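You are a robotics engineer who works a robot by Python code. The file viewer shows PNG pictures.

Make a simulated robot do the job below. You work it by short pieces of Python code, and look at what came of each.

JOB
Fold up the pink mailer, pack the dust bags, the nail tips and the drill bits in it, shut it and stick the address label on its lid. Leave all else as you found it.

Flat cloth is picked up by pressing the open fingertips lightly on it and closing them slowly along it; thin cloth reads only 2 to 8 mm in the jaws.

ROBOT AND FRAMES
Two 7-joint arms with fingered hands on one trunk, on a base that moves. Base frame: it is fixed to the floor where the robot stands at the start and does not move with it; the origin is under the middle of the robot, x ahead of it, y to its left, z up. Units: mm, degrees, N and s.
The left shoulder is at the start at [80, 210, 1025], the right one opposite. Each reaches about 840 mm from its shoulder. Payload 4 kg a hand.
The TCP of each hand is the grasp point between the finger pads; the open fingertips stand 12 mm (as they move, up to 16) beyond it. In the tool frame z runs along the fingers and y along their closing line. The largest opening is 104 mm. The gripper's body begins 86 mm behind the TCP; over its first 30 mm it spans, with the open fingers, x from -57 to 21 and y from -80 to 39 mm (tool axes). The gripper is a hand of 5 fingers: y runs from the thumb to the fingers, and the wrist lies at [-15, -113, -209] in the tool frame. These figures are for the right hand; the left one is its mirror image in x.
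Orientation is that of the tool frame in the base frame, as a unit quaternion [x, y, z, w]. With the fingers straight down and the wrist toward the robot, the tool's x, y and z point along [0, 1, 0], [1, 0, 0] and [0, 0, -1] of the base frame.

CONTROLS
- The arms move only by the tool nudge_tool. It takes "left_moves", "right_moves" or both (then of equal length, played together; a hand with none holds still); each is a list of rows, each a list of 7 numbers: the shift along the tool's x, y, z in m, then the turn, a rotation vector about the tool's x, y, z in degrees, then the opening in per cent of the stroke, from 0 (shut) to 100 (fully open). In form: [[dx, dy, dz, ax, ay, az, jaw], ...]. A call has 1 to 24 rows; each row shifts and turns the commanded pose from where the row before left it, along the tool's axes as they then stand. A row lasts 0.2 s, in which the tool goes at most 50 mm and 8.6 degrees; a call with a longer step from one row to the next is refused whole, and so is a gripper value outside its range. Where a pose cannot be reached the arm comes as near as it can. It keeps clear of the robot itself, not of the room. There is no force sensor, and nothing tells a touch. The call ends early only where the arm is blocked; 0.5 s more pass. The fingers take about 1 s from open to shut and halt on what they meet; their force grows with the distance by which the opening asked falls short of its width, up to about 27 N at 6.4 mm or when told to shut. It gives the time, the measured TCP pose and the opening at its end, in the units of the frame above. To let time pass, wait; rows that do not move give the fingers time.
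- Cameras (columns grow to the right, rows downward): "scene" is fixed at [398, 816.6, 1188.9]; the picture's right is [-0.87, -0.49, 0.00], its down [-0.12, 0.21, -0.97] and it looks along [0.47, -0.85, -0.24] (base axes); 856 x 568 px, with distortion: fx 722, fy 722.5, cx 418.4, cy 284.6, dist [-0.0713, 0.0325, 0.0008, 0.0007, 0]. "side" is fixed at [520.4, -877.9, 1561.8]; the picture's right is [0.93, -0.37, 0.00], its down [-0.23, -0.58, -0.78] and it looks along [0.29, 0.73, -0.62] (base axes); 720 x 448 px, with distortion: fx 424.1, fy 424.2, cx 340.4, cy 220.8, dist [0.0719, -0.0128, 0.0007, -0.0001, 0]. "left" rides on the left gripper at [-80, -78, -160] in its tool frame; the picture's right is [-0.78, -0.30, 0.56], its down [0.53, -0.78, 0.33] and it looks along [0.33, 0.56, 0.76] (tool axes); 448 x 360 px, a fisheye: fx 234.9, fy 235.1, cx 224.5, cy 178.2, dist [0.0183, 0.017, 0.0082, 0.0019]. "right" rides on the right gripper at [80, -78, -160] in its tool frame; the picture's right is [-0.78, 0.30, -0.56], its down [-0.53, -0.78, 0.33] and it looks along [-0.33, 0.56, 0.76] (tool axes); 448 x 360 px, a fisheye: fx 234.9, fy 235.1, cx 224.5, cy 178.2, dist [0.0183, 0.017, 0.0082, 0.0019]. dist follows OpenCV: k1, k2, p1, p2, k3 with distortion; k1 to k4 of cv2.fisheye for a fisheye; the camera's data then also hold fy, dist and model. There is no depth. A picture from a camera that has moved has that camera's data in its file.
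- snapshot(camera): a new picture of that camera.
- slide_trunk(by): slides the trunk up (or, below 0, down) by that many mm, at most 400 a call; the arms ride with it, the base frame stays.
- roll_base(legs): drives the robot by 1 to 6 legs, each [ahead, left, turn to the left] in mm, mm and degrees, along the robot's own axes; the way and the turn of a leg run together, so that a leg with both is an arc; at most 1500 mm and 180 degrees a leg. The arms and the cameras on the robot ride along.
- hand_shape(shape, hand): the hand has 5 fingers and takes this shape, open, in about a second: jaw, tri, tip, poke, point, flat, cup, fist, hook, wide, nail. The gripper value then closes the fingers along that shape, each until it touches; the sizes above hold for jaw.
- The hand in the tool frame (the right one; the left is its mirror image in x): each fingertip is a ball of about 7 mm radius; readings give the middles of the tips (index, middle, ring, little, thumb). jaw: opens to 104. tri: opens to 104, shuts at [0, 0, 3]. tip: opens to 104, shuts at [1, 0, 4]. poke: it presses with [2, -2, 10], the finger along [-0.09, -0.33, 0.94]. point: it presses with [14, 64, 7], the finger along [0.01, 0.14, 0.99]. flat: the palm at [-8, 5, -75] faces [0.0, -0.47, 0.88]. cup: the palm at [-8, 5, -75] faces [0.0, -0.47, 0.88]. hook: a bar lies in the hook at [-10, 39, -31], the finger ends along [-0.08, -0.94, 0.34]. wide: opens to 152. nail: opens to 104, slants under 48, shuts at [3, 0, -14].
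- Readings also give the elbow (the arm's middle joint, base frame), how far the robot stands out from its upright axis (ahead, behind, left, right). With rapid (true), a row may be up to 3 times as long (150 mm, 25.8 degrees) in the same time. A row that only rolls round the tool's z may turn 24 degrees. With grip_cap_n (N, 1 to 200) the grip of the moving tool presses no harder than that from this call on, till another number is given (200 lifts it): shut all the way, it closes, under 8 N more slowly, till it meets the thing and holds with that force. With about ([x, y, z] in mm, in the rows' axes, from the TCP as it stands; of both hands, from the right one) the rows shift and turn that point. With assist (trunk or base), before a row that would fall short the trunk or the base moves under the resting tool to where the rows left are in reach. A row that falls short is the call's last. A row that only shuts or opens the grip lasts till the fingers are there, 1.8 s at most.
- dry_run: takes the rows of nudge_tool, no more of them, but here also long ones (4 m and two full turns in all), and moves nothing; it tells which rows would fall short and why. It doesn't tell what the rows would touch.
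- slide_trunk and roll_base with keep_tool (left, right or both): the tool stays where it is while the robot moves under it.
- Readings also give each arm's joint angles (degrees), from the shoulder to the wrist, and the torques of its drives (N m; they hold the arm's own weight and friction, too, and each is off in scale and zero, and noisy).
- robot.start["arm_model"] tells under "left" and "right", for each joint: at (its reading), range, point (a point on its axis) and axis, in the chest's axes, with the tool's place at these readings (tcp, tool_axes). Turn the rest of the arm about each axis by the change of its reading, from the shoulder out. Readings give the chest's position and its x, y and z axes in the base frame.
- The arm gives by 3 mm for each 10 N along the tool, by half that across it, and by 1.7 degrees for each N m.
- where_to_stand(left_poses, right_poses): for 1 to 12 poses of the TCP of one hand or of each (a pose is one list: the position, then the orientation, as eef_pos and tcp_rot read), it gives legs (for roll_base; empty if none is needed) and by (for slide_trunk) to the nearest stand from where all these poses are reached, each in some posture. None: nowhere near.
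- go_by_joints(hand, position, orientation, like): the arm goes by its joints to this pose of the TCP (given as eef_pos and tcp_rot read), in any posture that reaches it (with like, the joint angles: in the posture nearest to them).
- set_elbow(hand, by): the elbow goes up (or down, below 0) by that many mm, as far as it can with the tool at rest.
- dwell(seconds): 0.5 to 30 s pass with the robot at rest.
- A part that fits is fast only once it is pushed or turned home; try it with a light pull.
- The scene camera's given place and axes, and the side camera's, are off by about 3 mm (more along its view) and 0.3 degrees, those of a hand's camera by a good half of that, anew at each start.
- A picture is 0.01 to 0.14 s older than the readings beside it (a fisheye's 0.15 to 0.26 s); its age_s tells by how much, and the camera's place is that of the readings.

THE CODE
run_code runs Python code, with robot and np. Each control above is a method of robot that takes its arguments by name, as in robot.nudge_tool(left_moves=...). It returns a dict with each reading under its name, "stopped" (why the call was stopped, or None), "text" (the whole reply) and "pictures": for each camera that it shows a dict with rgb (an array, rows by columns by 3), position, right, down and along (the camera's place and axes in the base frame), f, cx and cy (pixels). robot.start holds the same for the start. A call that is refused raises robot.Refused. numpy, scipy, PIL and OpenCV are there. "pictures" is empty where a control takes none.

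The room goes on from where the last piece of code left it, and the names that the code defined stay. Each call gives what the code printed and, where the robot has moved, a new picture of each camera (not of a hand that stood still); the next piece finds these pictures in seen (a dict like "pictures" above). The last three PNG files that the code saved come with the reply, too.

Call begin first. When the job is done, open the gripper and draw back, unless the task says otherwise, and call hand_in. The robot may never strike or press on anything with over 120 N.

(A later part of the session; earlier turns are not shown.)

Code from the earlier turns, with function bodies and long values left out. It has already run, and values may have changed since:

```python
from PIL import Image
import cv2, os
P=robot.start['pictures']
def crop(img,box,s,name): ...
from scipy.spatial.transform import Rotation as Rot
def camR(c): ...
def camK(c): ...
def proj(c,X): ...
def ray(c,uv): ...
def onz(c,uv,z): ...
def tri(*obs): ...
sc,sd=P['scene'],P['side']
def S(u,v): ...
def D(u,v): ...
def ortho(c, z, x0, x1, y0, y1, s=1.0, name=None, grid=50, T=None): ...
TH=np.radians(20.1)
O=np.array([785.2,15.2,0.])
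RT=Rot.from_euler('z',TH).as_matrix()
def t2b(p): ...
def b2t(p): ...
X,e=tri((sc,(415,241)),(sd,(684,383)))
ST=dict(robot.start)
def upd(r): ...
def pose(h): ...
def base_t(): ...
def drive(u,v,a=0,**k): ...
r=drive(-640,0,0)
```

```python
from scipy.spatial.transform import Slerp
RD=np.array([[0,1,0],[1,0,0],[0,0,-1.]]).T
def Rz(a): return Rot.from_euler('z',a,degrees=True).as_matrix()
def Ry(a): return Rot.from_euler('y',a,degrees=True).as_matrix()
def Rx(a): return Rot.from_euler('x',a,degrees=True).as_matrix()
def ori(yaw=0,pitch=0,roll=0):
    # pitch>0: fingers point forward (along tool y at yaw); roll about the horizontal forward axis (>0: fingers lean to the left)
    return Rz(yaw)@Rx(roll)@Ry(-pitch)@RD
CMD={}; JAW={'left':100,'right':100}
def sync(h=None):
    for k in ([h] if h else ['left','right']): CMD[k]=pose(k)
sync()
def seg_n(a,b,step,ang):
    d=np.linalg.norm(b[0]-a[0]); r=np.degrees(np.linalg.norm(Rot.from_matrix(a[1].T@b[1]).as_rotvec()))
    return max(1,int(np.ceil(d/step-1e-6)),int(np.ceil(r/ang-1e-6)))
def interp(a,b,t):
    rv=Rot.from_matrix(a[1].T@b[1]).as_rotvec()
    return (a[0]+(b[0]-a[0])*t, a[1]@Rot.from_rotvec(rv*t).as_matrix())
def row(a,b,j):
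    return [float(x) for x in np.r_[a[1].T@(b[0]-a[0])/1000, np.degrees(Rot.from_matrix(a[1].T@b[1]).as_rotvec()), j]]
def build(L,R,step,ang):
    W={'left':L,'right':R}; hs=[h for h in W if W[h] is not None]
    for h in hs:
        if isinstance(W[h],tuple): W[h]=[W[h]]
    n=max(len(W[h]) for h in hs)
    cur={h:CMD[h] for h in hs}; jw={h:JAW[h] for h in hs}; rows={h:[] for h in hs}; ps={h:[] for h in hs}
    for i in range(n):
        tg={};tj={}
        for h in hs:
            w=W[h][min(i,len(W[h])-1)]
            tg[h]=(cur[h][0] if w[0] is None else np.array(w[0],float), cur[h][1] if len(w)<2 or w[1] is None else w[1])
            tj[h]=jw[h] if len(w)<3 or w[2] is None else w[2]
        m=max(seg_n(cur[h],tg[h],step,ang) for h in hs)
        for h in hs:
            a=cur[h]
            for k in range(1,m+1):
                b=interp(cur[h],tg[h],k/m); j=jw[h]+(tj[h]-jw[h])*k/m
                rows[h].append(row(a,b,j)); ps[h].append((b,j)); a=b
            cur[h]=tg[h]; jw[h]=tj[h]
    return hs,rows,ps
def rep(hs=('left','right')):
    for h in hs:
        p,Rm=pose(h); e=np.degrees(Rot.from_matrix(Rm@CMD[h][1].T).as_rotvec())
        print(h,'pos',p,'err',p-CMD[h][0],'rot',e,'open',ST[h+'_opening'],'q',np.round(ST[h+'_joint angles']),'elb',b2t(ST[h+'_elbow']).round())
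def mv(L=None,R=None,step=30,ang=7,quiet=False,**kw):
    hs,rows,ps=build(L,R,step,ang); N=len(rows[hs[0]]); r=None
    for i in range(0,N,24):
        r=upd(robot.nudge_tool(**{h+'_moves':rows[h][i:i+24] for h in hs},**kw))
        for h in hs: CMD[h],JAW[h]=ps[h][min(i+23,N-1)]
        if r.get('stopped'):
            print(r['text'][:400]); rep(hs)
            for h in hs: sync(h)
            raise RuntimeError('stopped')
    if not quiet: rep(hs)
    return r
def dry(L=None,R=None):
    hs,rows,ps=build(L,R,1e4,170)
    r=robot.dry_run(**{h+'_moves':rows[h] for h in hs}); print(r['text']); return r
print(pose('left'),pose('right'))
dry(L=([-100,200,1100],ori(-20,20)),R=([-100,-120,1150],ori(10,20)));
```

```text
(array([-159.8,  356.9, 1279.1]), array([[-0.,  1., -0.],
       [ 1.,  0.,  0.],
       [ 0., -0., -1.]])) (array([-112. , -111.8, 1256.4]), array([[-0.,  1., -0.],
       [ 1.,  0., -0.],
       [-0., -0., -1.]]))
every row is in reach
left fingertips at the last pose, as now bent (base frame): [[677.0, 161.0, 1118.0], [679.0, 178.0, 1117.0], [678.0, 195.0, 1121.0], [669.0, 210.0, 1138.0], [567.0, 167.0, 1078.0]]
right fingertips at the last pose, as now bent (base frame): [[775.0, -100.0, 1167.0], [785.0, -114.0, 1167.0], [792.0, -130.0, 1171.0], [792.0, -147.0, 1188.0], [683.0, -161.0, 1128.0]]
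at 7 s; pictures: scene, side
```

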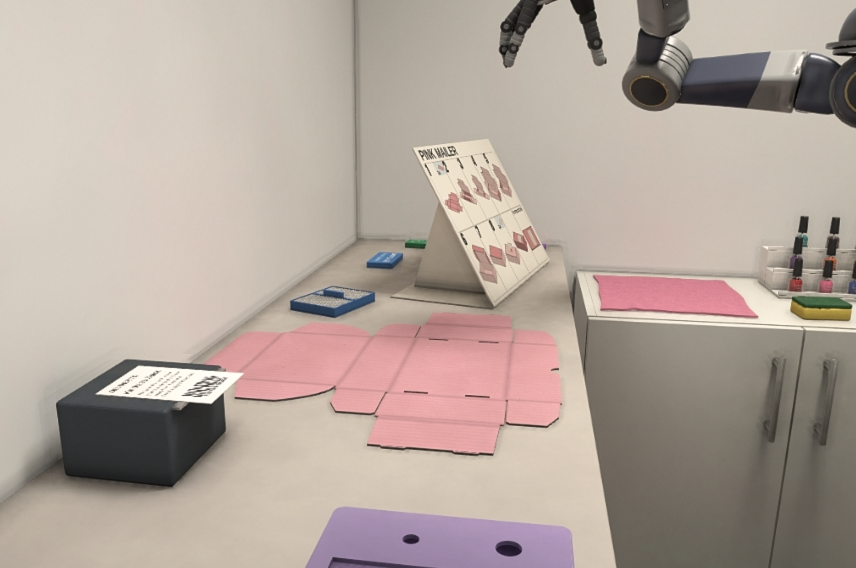

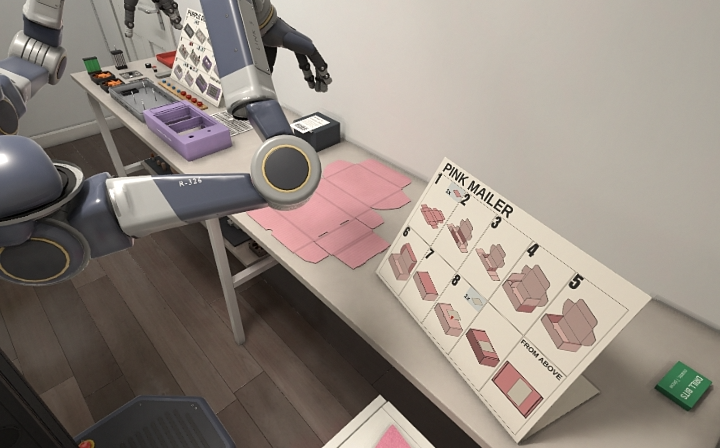

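```python
r=mv(L=([-60,200,1000],ori(-10,10)),R=([-60,-120,1000],ori(10,10)))
print(r['text'])
```

```text
left pos [ -61.   199.9 1002.6] err [-1.  -0.1  2.6] rot [-0.   0.2  0.1] open 103.6 q [ 51.  62. -72. 100.  41. -69.  30.] elb [-409.  432. 1077.]
right pos [ -62.3 -120.6 1000.7] err [-2.3 -0.6  0.7] rot [-0.1  0.3  0.1] open 103.6 q [ 42.  66. -76. 100.  36. -71.  43.] elb [-365. -396. 1096.]
clock: 10.3
left_eef_pos: [659.2, 182.0, 1002.6]
left_tcp_rot: [0.639, 0.764, 0.065, 0.055]
left_opening: 103.6
left_shape: jaw
left_fingertips: [[-6.0, 58.0, 3.1], [12.0, 59.2, 3.8], [28.1, 59.4, -0.5], [43.8, 57.0, -18.1], [0.1, -58.7, 1.2]]
left_joint angles: [50.6, 62.1, -72.3, 100.1, 40.7, -69.2, 30.2]
left_joint torques: [0.36, 9.83, 4.92, 2.72, -0.42, 0.97, 0.04]
left_elbow: [252.7, 279.9, 1076.6]
right_eef_pos: [768.1, -119.5, 1000.7]
right_tcp_rot: [0.497, 0.864, 0.073, 0.043]
right_opening: 103.6
right_shape: jaw
right_fingertips: [[6.0, 58.1, 3.5], [-11.3, 59.0, 3.7], [-27.5, 58.9, 0.3], [-43.4, 57.5, -19.8], [-0.3, -58.8, 2.4]]
right_joint angles: [41.8, 65.7, -76.1, 100.3, 36.1, -71.4, 42.8]
right_joint torques: [0.12, 10.25, 4.55, 2.67, -0.48, 0.5, 0.11]
right_elbow: [578.5, -482.6, 1096.3]
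left joints allow a turn about the tool's z of: [180.0, -150.0]
right joints allow a turn about the tool's z of: [140.0, -190.0]
trunk travel left (down, up): [-598.0, 242.0]
robot x, y, heading: [184.8, -197.8, 20.2]
stands out: [652.0, 270.0, 502.0, 481.0]
chest position: [185.7, -197.8, 1224.0]
chest axes: [[0.9369, 0.3497, -0.0028], [-0.3497, 0.9369, -0.0001], [0.0026, 0.0011, 1.0]]
at 10 s; pictures: scene, right, left, side
```

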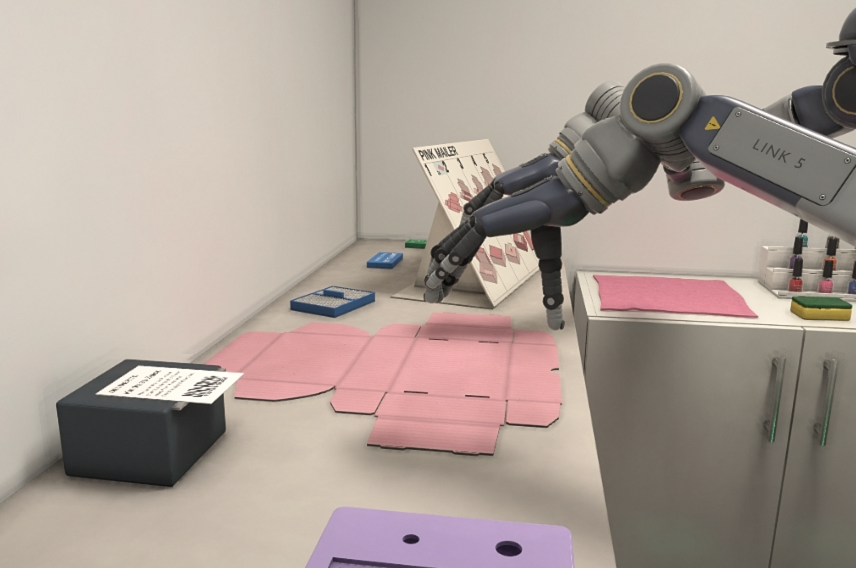

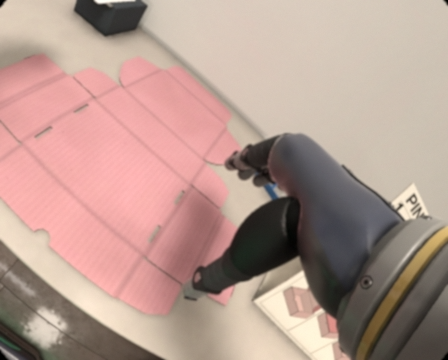

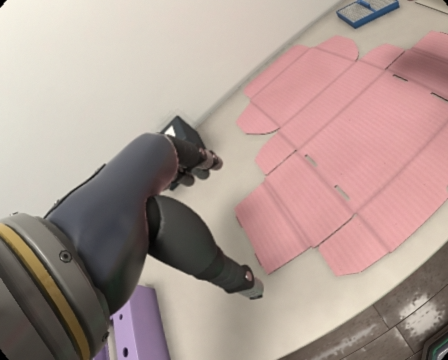

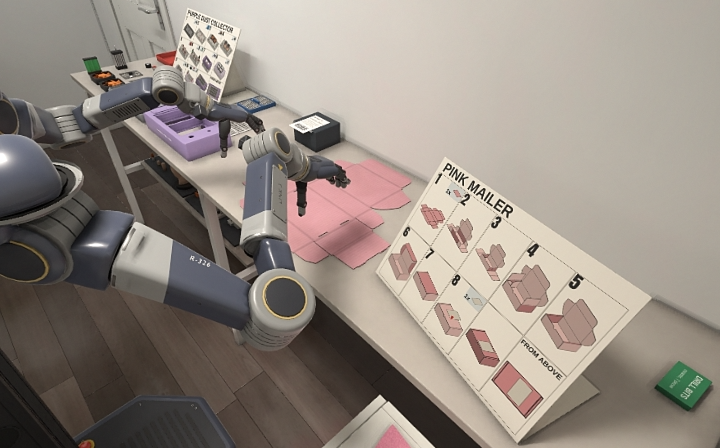

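```python
def oT(c,z,u0,u1,v0,v1,s,name,grid=50): return ortho(c,z,u0,u1,v0,v1,s,name,grid,T=t2b)
oT(seen['left'],863,-200,360,-300,300,2,'a.png')
oT(seen['right'],863,-200,360,-300,300,2,'b.png')
def shape(h,s):
    r=upd(robot.hand_shape(shape=s,hand=h)); JAW[h]=100
    print(h,s,ST[h+'_opening'],ST[h+'_fingertips']); return r
def snap(c): 
    r=robot.snapshot(camera=c); return r['pictures'][c]
ims=[]
for s in ['poke','point','flat','hook','tip','nail']:
    shape('left',s); c=snap('scene'); c2=snap('left')
    a=cv2.resize(c['rgb'][110:350,380:680],None,fx=1.5,fy=1.5,interpolation=cv2.INTER_CUBIC)
    ims.append(np.hstack([a,c2['rgb']]))
Image.fromarray(np.hstack([np.vstack(ims[:3]),np.vstack(ims[3:])])).save('c.png')
```

```text
left poke 0.0 [[-3.2, -6.6, 1.0], [9.0, -3.3, -41.9], [25.1, -6.8, -48.8], [37.6, -8.9, -55.6], [-15.8, 4.0, -36.3]]
left point 0.0 [[-13.2, 65.3, -1.2], [9.6, -7.5, -54.9], [24.9, -11.2, -56.7], [37.9, -11.2, -60.7], [-18.4, 33.7, -27.0]]
left flat 95.8 [[-12.1, 95.0, -22.9], [10.8, 103.0, -15.5], [31.5, 88.0, -15.9], [56.2, 67.4, -27.6], [-39.3, 57.2, -47.0]]
left hook 40.1 [[-8.4, 35.3, -14.2], [11.1, 39.2, -9.9], [29.0, 35.1, -13.2], [47.5, 25.0, -30.1], [-49.3, 49.4, -43.8]]
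left tip 93.2 [[-0.7, 56.1, 2.8], [9.4, -1.4, -42.1], [25.4, -7.3, -53.0], [37.0, -7.3, -58.4], [-5.9, -54.7, 2.8]]
left nail 91.6 [[-0.1, 59.2, 1.7], [8.9, -3.6, -47.6], [24.8, -6.8, -54.7], [37.3, -7.9, -60.8], [0.1, -59.5, 1.6]]
at 17 s; pictures: scene, left, side, a.png, b.png, c.png
```

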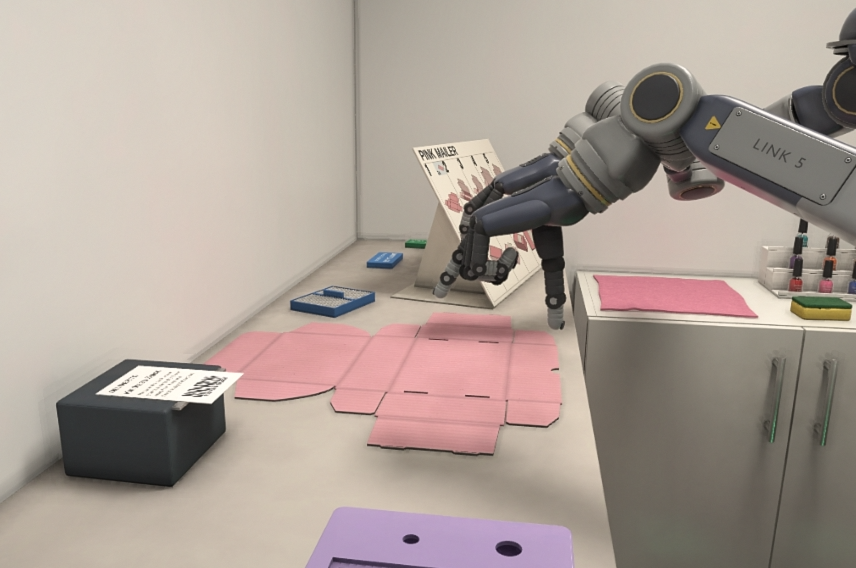

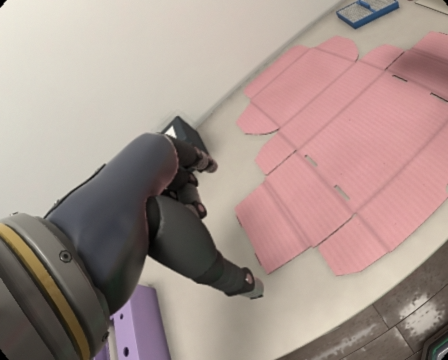

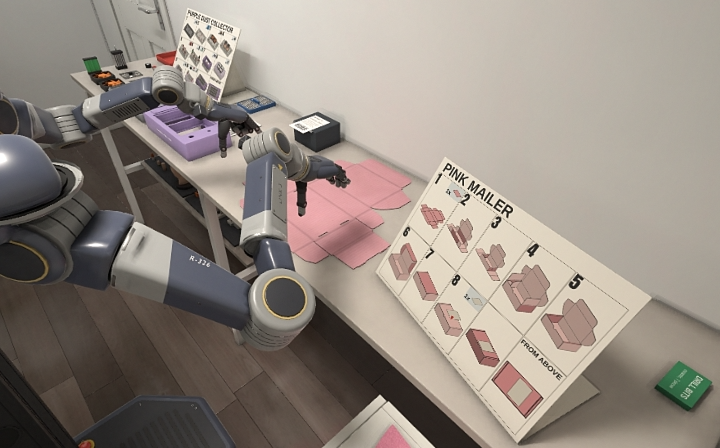

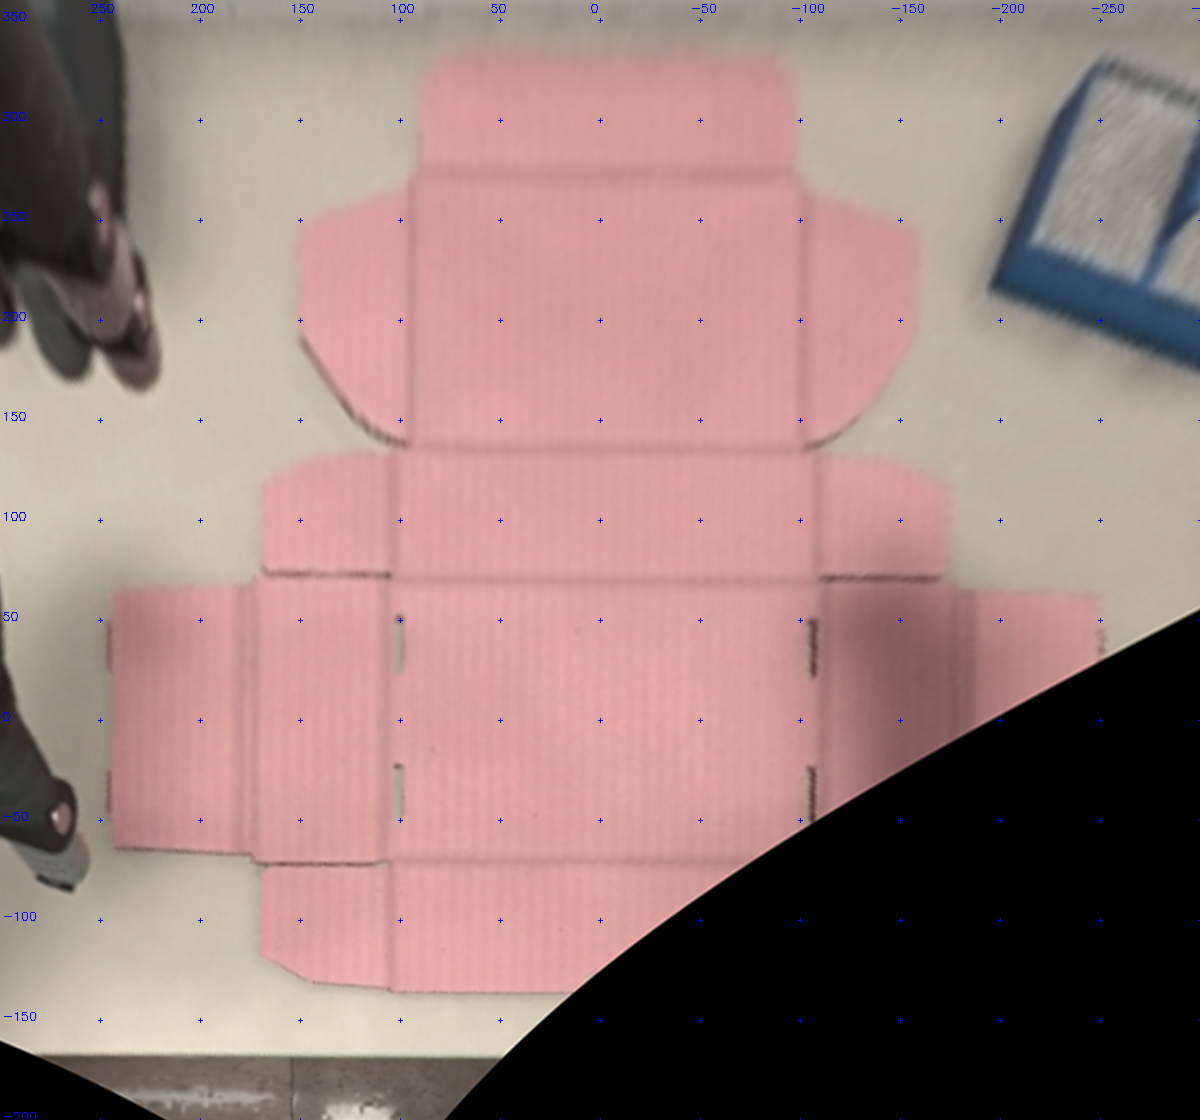

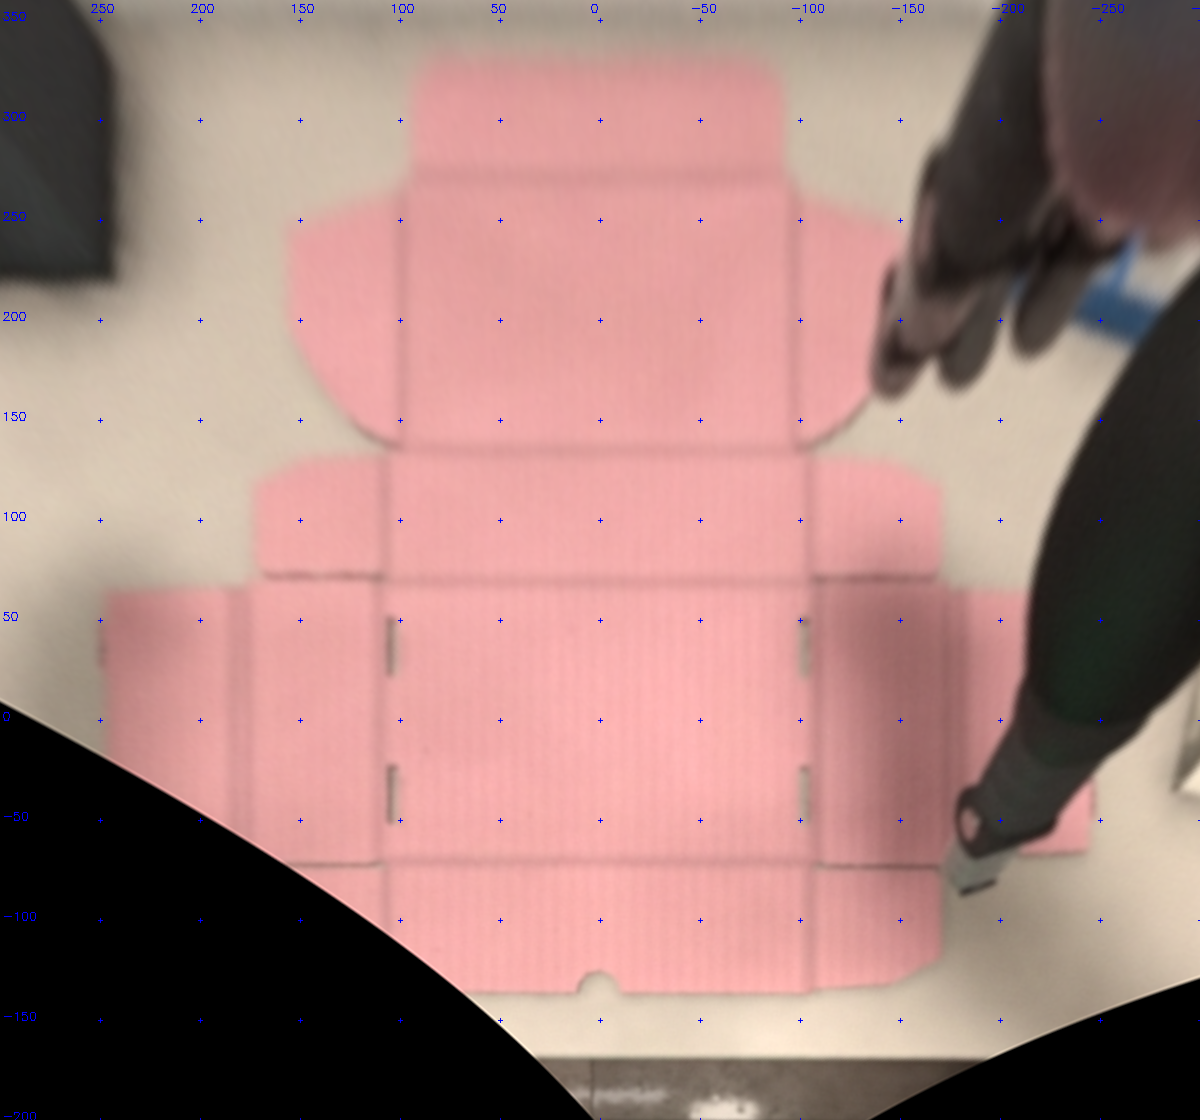

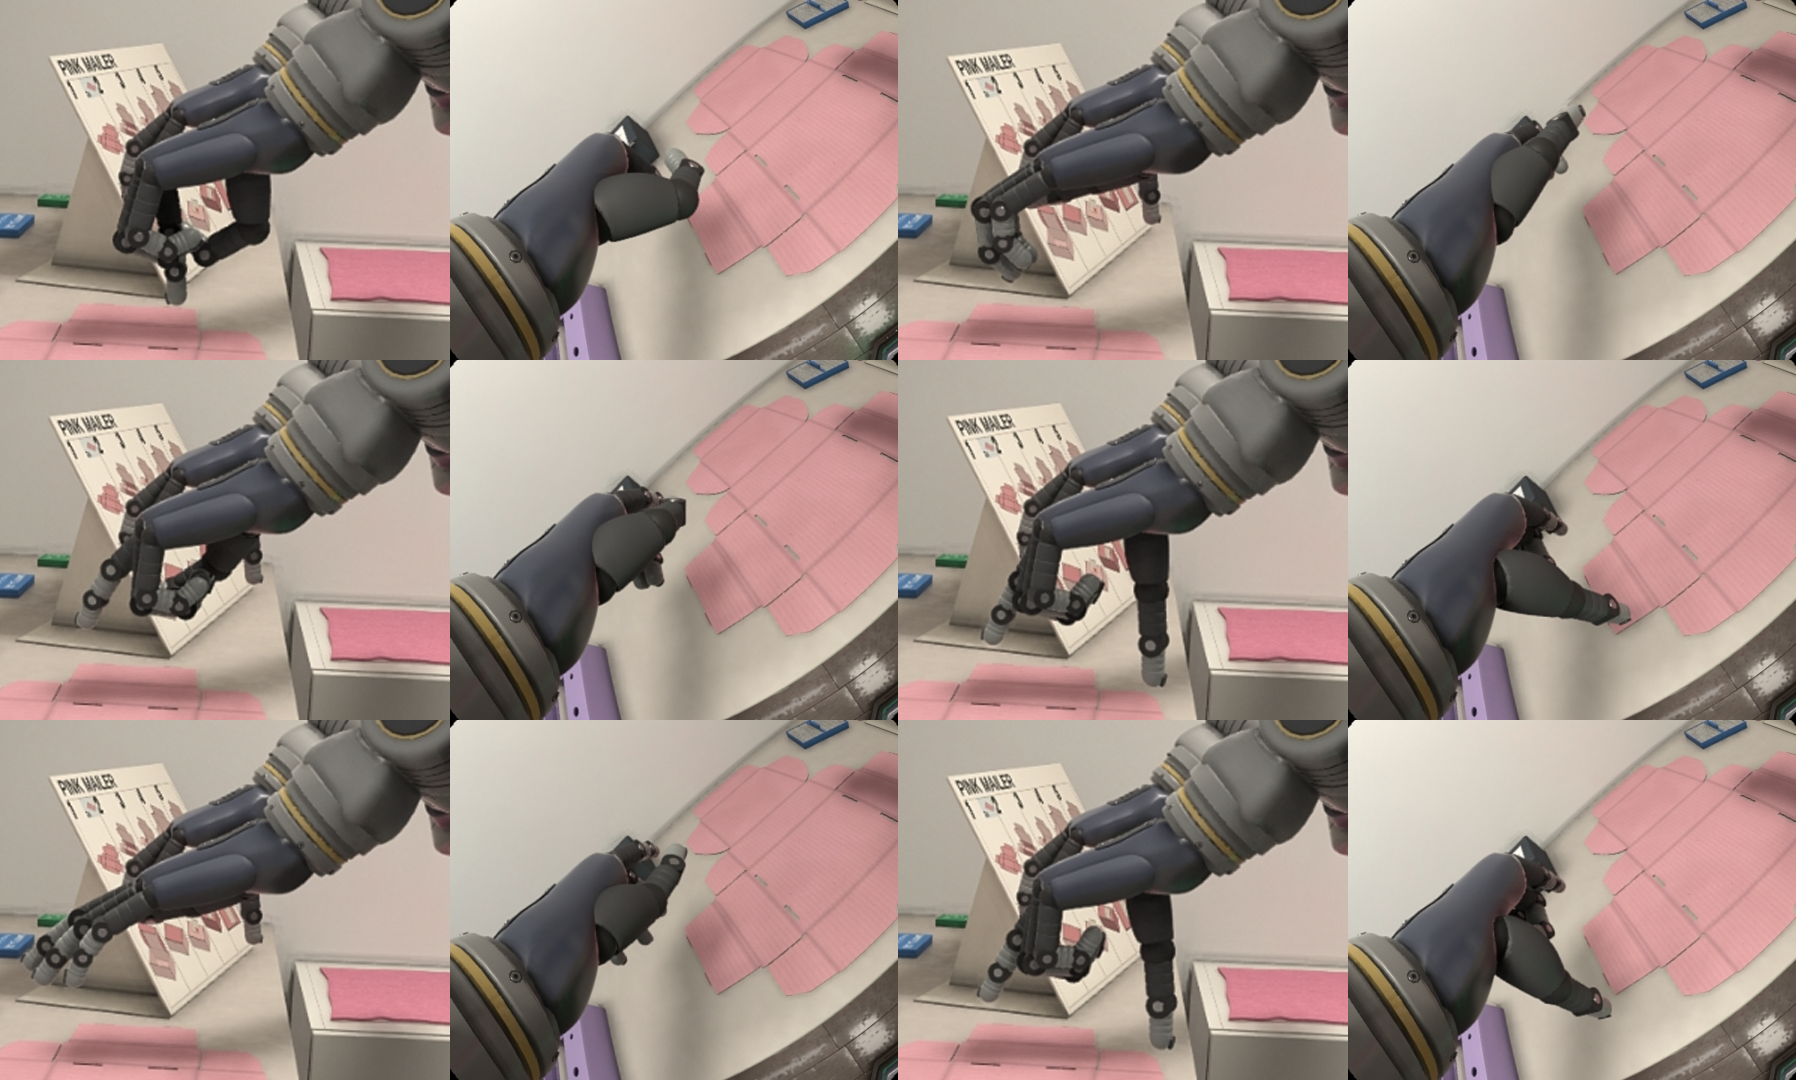

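```python
print(b2t(sc['position']), RT.T@sc['along'])
r=mv(L=[([-60,250,1120],ori(0,0)),([-10,600,1130],ori(0,0))])
ims=[]
def jaw(h,j,**kw):
    r=mv(**{h[0].upper():(None,None,j)},quiet=True,**kw); return r
def cropat(c,X,half,s):
    uv=proj(c,t2b(X))[0]; M=np.array([[s,0,s*(half-uv[0])],[0,s,s*(half-uv[1])]],float)
    return cv2.warpAffine(c['rgb'],M,(int(2*half*s),int(2*half*s)),flags=cv2.INTER_CUBIC)
for j in [100,70,46,30,15,0]:
    jaw('left',j); print(j,ST['left_opening'],ST['left_fingertips'])
    c=snap('scene'); ims.append(cropat(c,pose('left')[0]+[0,0,30],180,1.5))
Image.fromarray(np.vstack([np.hstack(ims[:3]),np.hstack(ims[3:])])).save('c.png')
```

```text
[ -88.2  885.7 1188.9] [ 0.2 -1.  -0.2]
left pos [ -11.9  599.3 1129.9] err [-1.9 -0.7 -0.1] rot [ 0.2 -0.  -0.3] open 91.6 q [ 44. 100. -46.   4.  71. -74. -42.] elb [-356.  436. 1260.]
100 91.6 [[-0.1, 59.2, 1.7], [8.9, -3.6, -47.6], [24.8, -6.8, -54.7], [37.3, -7.9, -60.8], [0.1, -59.5, 1.6]]
70 71.9 [[-0.7, 37.9, 5.1], [9.5, -4.2, -47.8], [24.8, -7.0, -56.1], [36.1, -8.5, -61.7], [0.3, -39.3, 4.0]]
46 48.1 [[-1.2, 30.8, -13.6], [9.0, -4.1, -47.4], [25.2, -7.0, -54.6], [37.1, -7.9, -61.4], [-0.6, -32.2, -13.6]]
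30 31.2 [[-1.3, 20.7, -14.3], [9.0, -4.1, -47.4], [25.2, -7.0, -54.6], [36.4, -7.9, -61.1], [-1.8, -23.6, -16.0]]
15 14.9 [[-4.5, 13.0, -15.6], [9.0, -4.0, -48.7], [25.3, -7.3, -56.1], [37.1, -7.9, -62.1], [-3.4, -14.7, -16.4]]
0 0.0 [[-4.4, 4.2, -12.5], [9.2, -3.9, -46.8], [24.9, -6.0, -55.2], [35.5, -7.7, -62.3], [-2.1, -6.2, -15.4]]
at 30 s; pictures: scene, left, side, c.png
```

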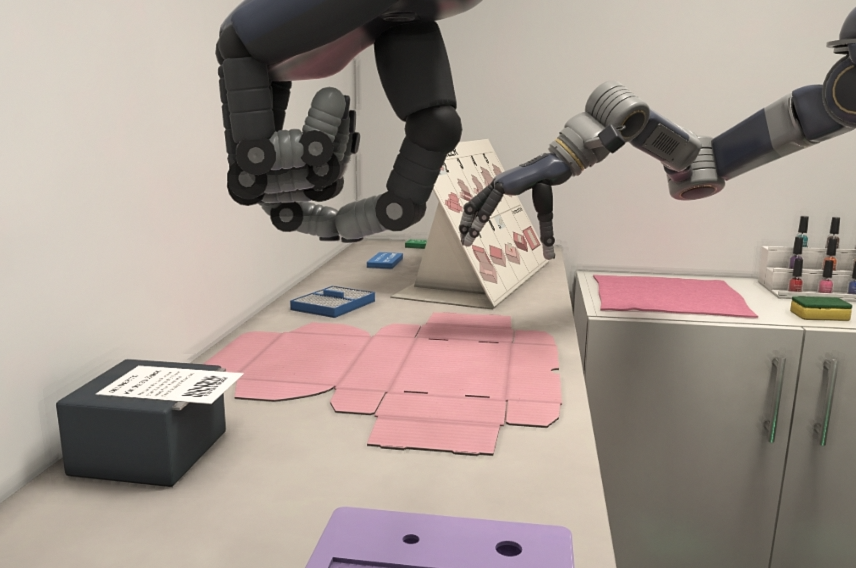

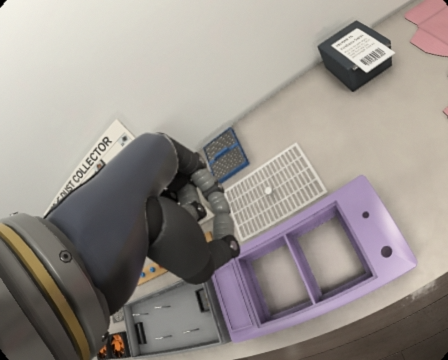

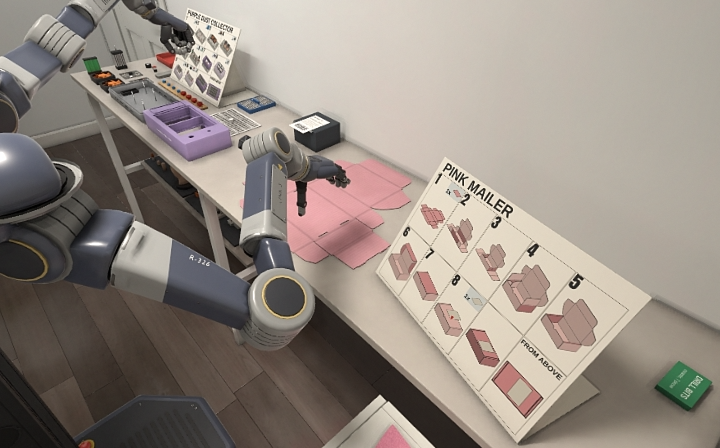

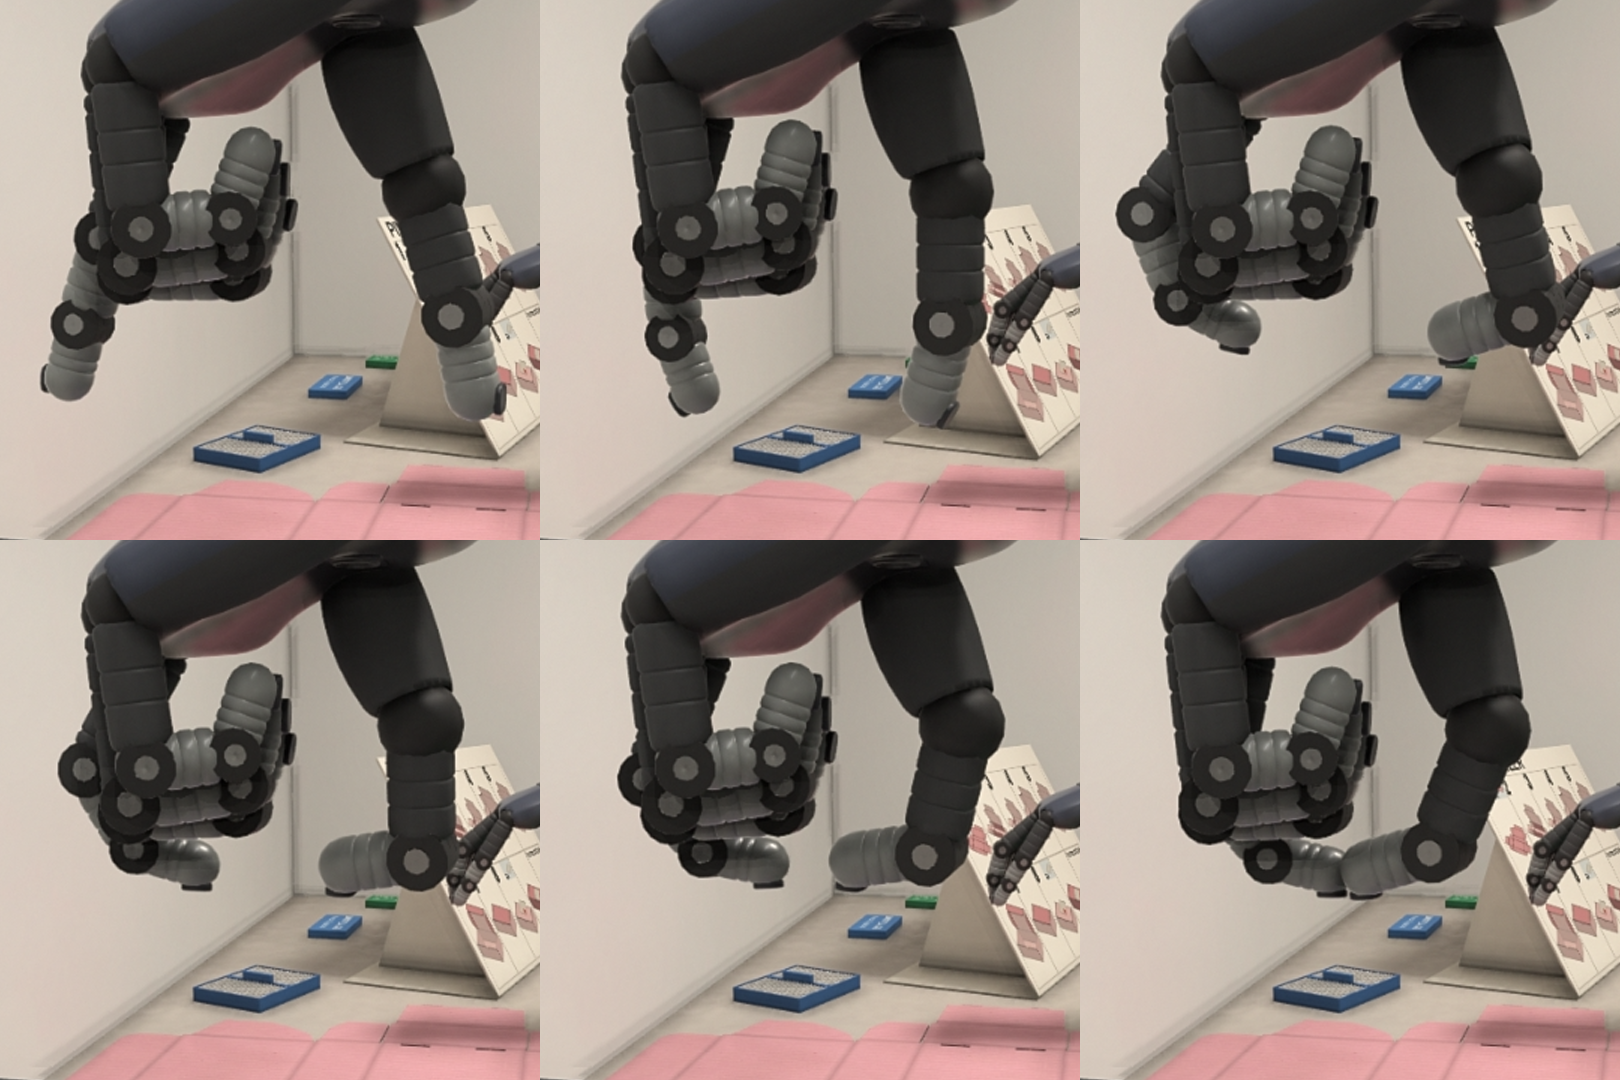

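```python
shape('left','poke'); shape('right','poke')
def tips(h):
    p,Rm=pose(h); return p+np.array(ST[h+'_fingertips'])@Rm.T
mv(L=[([-40,300,1100],ori(0,0)),([-60,300,900],ori(-20,0))],R=([0,-40,900],ori(20,0)))
sync()
for z in [884,878,876,874,873,872,871,870,869,868]:
    mv(L=([-60,300,z],ori(-20,0)),R=([0,-40,z+2],ori(20,0)),quiet=True)
    print(z,pose('left')[0],tips('left')[0],ST['left_fingertips'][0],ST['left_joint torques'][1:4],'|',pose('right')[0],tips('right')[0],ST['right_fingertips'][0],ST['right_joint torques'][1:4])
```

```text
left poke 0.0 [[-1.2, 3.2, 4.3], [8.9, -2.9, -43.1], [24.4, -6.8, -50.0], [37.7, -8.1, -55.6], [-13.4, -0.2, -38.3]]
right poke 0.0 [[2.2, 5.5, 5.0], [-10.8, -2.9, -41.8], [-24.6, -6.7, -51.4], [-38.3, -8.7, -54.9], [12.3, 0.5, -38.6]]
left pos [-60.1 299.6 899.1] err [-0.1 -0.4 -0.9] rot [-0.2  0.1  0.1] open 0.0 q [ 58.  56. -72.  80.  58. -62.  -8.] elb [-446.  435. 1051.]
right pos [ -1.3 -40.  898.7] err [-1.3  0.  -1.3] rot [-0.  -0.2  0.1] open 0.0 q [ 20.  65. -77.  68.  45. -58.  29.] elb [-307. -313. 1091.]
884 [-58.3 299.8 886.2] [-58.5 297.8 883. ] [-1.9, 0.5, 3.2] [10.55, 4.48, 4.0] | [ -1.1 -40.4 886. ] [ -1.9 -38.4 882.6] [2.1, 0.0, 3.4] [12.2, 4.05, 3.27]
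878 [-58.1 300.1 879.5] [-58.3 298.2 876.3] [-1.9, 0.5, 3.2] [9.94, 4.46, 3.74] | [ -1.3 -41.7 880.8] [ -2.  -39.7 877.4] [2.1, 0.0, 3.4] [12.75, 4.21, 2.92]
876 [-58.  300.3 877.5] [-58.2 298.4 874.3] [-1.9, 0.5, 3.2] [10.42, 4.51, 3.67] | [ -0.8 -39.7 878.7] [ -1.5 -37.8 875.3] [2.1, 0.0, 3.4] [12.22, 3.99, 2.78]
874 [-58.5 298.8 874.2] [-58.7 296.8 871. ] [-1.9, 0.5, 3.2] [9.81, 4.31, 3.67] | [ -0.2 -40.6 877.1] [ -0.9 -38.7 873.7] [2.1, 0.0, 3.4] [13.1, 4.15, 2.67]
873 [-60.2 300.5 874.2] [-60.4 298.5 871. ] [-1.9, 0.5, 3.2] [10.11, 4.38, 3.97] | [ -0.  -40.2 876. ] [ -0.8 -38.3 872.6] [2.1, 0.0, 3.4] [12.33, 4.21, 3.18]
872 [-59.2 299.4 873.2] [-59.4 297.4 870. ] [-1.9, 0.5, 3.2] [9.87, 4.39, 3.68] | [ -0.1 -40.3 875.9] [ -0.8 -38.4 872.5] [2.1, 0.0, 3.4] [12.68, 3.88, 3.1]
871 [-58.1 300.6 871.2] [-58.3 298.6 868. ] [-1.9, 0.5, 3.2] [9.94, 4.15, 3.71] | [ -1.2 -39.5 875.5] [ -2.  -37.5 872.1] [2.1, 0.0, 3.4] [12.44, 3.9, 3.14]
870 [-59.2 299.8 871. ] [-59.4 297.8 867.8] [-1.9, 0.5, 3.2] [10.37, 4.38, 3.77] | [ -1.5 -39.2 873.5] [ -2.9 -38.2 870.4] [1.4, -0.9, 3.1] [12.29, 4.04, 2.65]
869 [-59.4 300.1 870.9] [-59.6 298.1 867.7] [-1.9, 0.5, 3.2] [9.66, 4.07, 3.43] | [ -1.  -40.5 874. ] [ -1.4 -37.3 871.2] [3.2, 0.7, 2.8] [10.97, 3.45, 2.22]
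868 [-60.  300.3 871.5] [-59.4 297.5 868.9] [-2.4, 1.6, 2.6] [9.07, 3.35, 3.16] | [ -1.1 -40.  874.1] [ -1.6 -38.1 870.7] [1.9, 0.2, 3.4] [10.56, 2.8, 1.69]
at 44 s; pictures: scene, right, left, side
```

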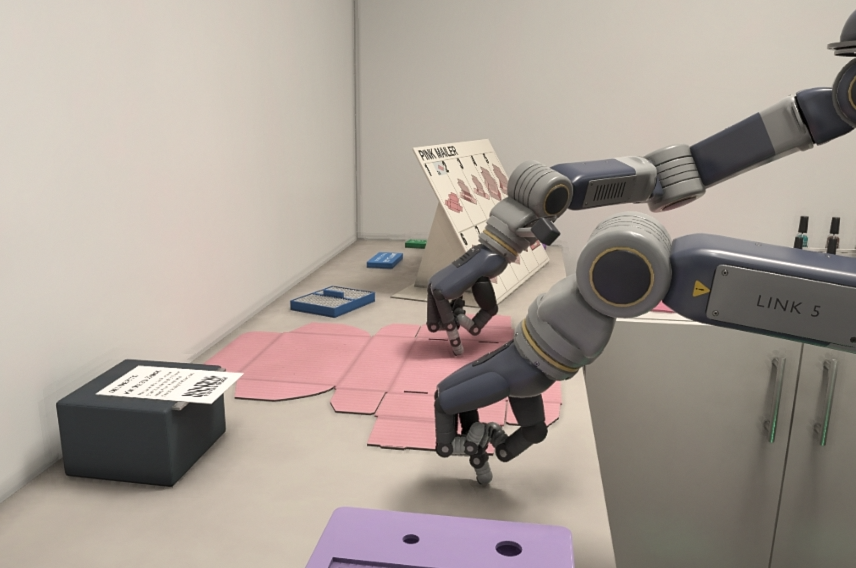

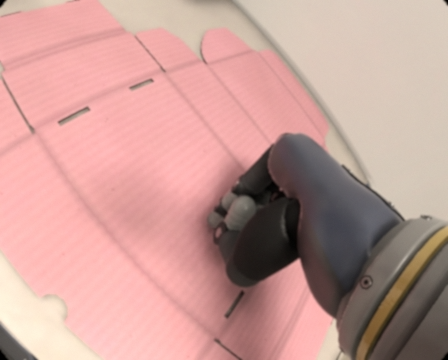

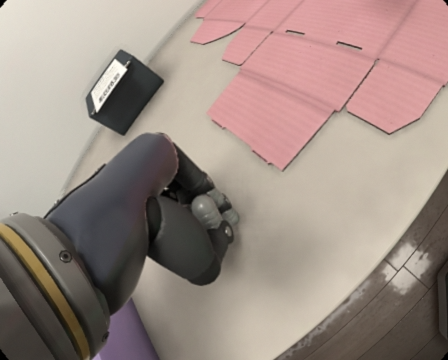

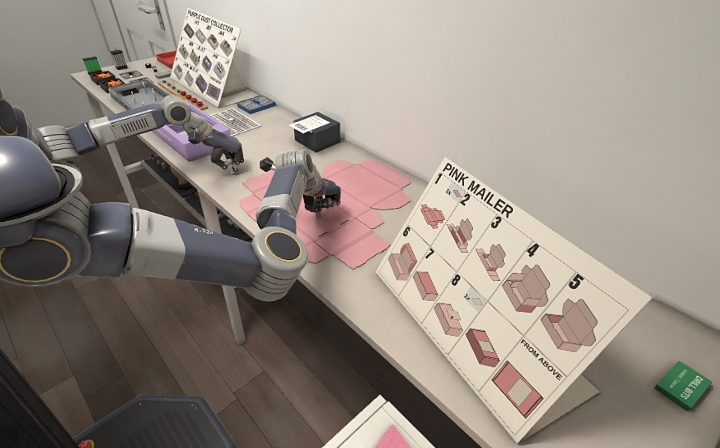

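```python
ZT=861.0
mv(L=([-60,300,960],ori(-20,0)),R=([-40,-100,960],ori(20,0)))
mv(L=[([-60,300,1100],ori(0,0)),([-30,580,1130],ori(0,0))])
def toolview(c,h,x=0,s=2.4):
    p,Rm=pose(h)
    # image up = -z tool, left = +y tool
    T=lambda q: t2b(p+np.c_[np.full(len(q),x),q[:,1],-q[:,0]]@Rm.T)
    return ortho(c,0,-20,130,-100,120,s,None,20,T)
LIB={}
def lib(s,js):
    shape('left',s); out=[]
    for j in js:
        if j is not None: jaw('left',j); 
        c=snap('scene'); im=toolview(c,'left'); cv2.putText(im,f'{s} {j}',(400,340),0,0.7,(0,0,0),2); out.append(im); LIB[s,j]=(im,ST['left_fingertips'])
        print(s,j,ST['left_opening'],ST['left_fingertips'])
    return out
def grid(ims,n,name):
    while len(ims)%n: ims=ims+[np.zeros_like(ims[0])]
    Image.fromarray(np.vstack([np.hstack(ims[i:i+n]) for i in range(0,len(ims),n)])).save(name)
grid(lib('nail',[66,60,56,52,48,40])+lib('tip',[60,30,0]),3,'a.png')
grid(lib('jaw',[100,60,30,0])+lib('poke',[None])+lib('point',[None])+lib('flat',[None])+lib('hook',[None])+lib('wide',[100]),3,'b.png')
```

```text
left pos [-62.1 299.1 962. ] err [-2.1 -0.9  2. ] rot [-0.2  0.1  0.1] open 0.0 q [ 57.  62. -67.  84.  61. -70.  -4.] elb [-434.  444. 1076.]
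right pos [-39.9 -98.7 962. ] err [0.1 1.3 2. ] rot [-0.2  0.3 -0.2] open 0.0 q [ 34.  68. -76.  84.  50. -68.  27.] elb [-340. -373. 1110.]
left pos [ -28.5  578.6 1130. ] err [ 1.5 -1.4 -0. ] rot [ 0.  -0.3 -0.3] open 0.0 q [ 53.  92. -46.  29.  70. -79. -30.] elb [-389.  465. 1221.]
left nail 92.6 [[-0.5, 54.1, 3.4], [9.3, -4.4, -47.0], [24.9, -7.8, -54.4], [36.2, -8.3, -61.6], [-0.4, -54.9, 3.1]]
nail 66 69.9 [[0.4, 41.0, 2.5], [9.3, -4.4, -47.0], [24.9, -7.8, -54.4], [36.0, -8.2, -62.1], [0.9, -42.3, 0.8]]
nail 60 62.4 [[-0.4, 38.3, -3.3], [9.3, -4.4, -47.0], [24.9, -7.8, -54.4], [36.1, -7.9, -60.5], [0.5, -38.1, -4.6]]
nail 56 59.5 [[-0.8, 28.3, -6.3], [9.7, -3.0, -49.0], [25.1, -7.2, -57.1], [35.9, -8.0, -63.7], [-1.3, -30.0, -5.2]]
nail 52 54.4 [[-0.6, 34.0, -9.3], [9.4, -4.4, -47.2], [24.2, -6.9, -55.1], [35.8, -8.0, -61.4], [0.1, -34.2, -10.1]]
nail 48 41.5 [[-1.0, 25.2, -11.8], [9.2, -2.5, -49.5], [25.2, -6.8, -57.4], [36.1, -7.5, -63.9], [0.3, -25.9, -12.6]]
nail 40 42.5 [[-0.9, 28.2, -13.6], [9.5, -4.5, -47.3], [25.9, -7.6, -55.0], [36.7, -7.7, -61.7], [-1.0, -28.6, -15.0]]
left tip 92.1 [[0.6, 56.9, 2.8], [9.5, -4.5, -47.3], [25.9, -7.6, -55.0], [36.7, -7.7, -61.7], [-0.8, -57.8, 2.2]]
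tip 60 62.9 [[-0.3, 37.4, 4.7], [9.5, -4.5, -47.3], [25.1, -6.6, -55.9], [37.0, -9.2, -61.4], [0.3, -39.3, 3.1]]
tip 30 28.8 [[-0.5, 22.5, 5.1], [9.5, -4.5, -47.3], [25.1, -6.6, -55.9], [37.0, -9.2, -61.4], [-0.9, -22.6, 2.5]]
tip 0 0.0 [[-2.1, 2.2, 2.6], [9.3, -4.8, -48.9], [25.1, -6.6, -55.9], [36.1, -8.3, -62.9], [-0.1, -7.3, 2.7]]
left jaw 95.4 [[-4.0, 51.7, 5.2], [11.3, 56.1, 4.6], [27.7, 53.0, 2.0], [42.6, 47.0, -15.3], [0.2, -54.3, 2.7]]
jaw 100 97.5 [[-5.4, 58.1, 2.7], [11.3, 58.7, 3.7], [27.1, 58.9, -0.4], [42.9, 55.5, -18.6], [0.2, -59.2, 1.2]]
jaw 60 62.2 [[-6.1, 37.5, 4.6], [11.3, 39.3, 3.9], [26.9, 39.6, 0.5], [41.8, 37.2, -10.3], [0.3, -38.3, 3.1]]
jaw 30 30.9 [[-6.2, 22.5, 4.0], [11.3, 22.5, 3.9], [26.5, 22.8, -0.2], [43.2, 24.7, -12.8], [0.1, -23.1, 2.3]]
jaw 0 0.2 [[-5.8, 2.9, 4.1], [11.1, 2.5, 3.8], [27.7, 3.6, 0.4], [42.0, 6.2, -12.4], [0.2, -7.9, 3.3]]
left poke 0.2 [[-1.9, 2.5, 3.9], [8.8, -2.5, -44.9], [24.8, -7.5, -51.6], [37.0, -9.0, -55.5], [-10.9, -1.1, -35.5]]
poke None 0.2 [[-1.9, 2.5, 3.9], [8.8, -2.5, -44.9], [24.8, -7.5, -51.6], [37.0, -9.0, -55.5], [-10.9, -1.1, -35.5]]
left point 0.2 [[-13.4, 62.3, 0.7], [10.0, -7.7, -53.6], [25.2, -9.8, -61.2], [37.2, -11.1, -61.0], [-17.2, 33.1, -27.2]]
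point None 0.2 [[-13.4, 62.3, 0.7], [10.0, -7.7, -53.6], [25.2, -9.8, -61.2], [37.2, -11.1, -61.0], [-17.2, 33.1, -27.2]]
left flat 0.2 [[-11.7, 91.0, -17.7], [10.9, 99.5, -12.8], [32.1, 87.5, -15.2], [55.8, 67.0, -27.5], [-42.5, 55.5, -48.1]]
flat None 0.2 [[-11.7, 91.0, -17.7], [10.9, 99.5, -12.8], [32.1, 87.5, -15.2], [55.8, 67.0, -27.5], [-42.5, 55.5, -48.1]]
left hook 40.1 [[-8.8, 34.8, -15.7], [10.1, 38.3, -8.2], [27.4, 33.3, -14.8], [47.4, 26.9, -27.8], [-49.4, 49.3, -42.8]]
hook None 40.1 [[-8.8, 34.8, -15.7], [10.1, 38.3, -8.2], [27.4, 33.3, -14.8], [47.4, 26.9, -27.8], [-49.4, 49.3, -42.8]]
left wide 127.8 [[-6.0, 81.4, -13.4], [11.1, 81.8, -13.0], [26.1, 76.8, -12.3], [45.3, 73.0, -31.7], [-5.4, -77.5, -9.6]]
wide 100 151.4 [[-6.0, 82.9, -14.0], [11.3, 83.2, -13.0], [27.6, 83.9, -17.1], [45.6, 77.5, -37.5], [-0.6, -83.7, -15.2]]
at 74 s; pictures: scene, right, left, side, a.png, b.png
```

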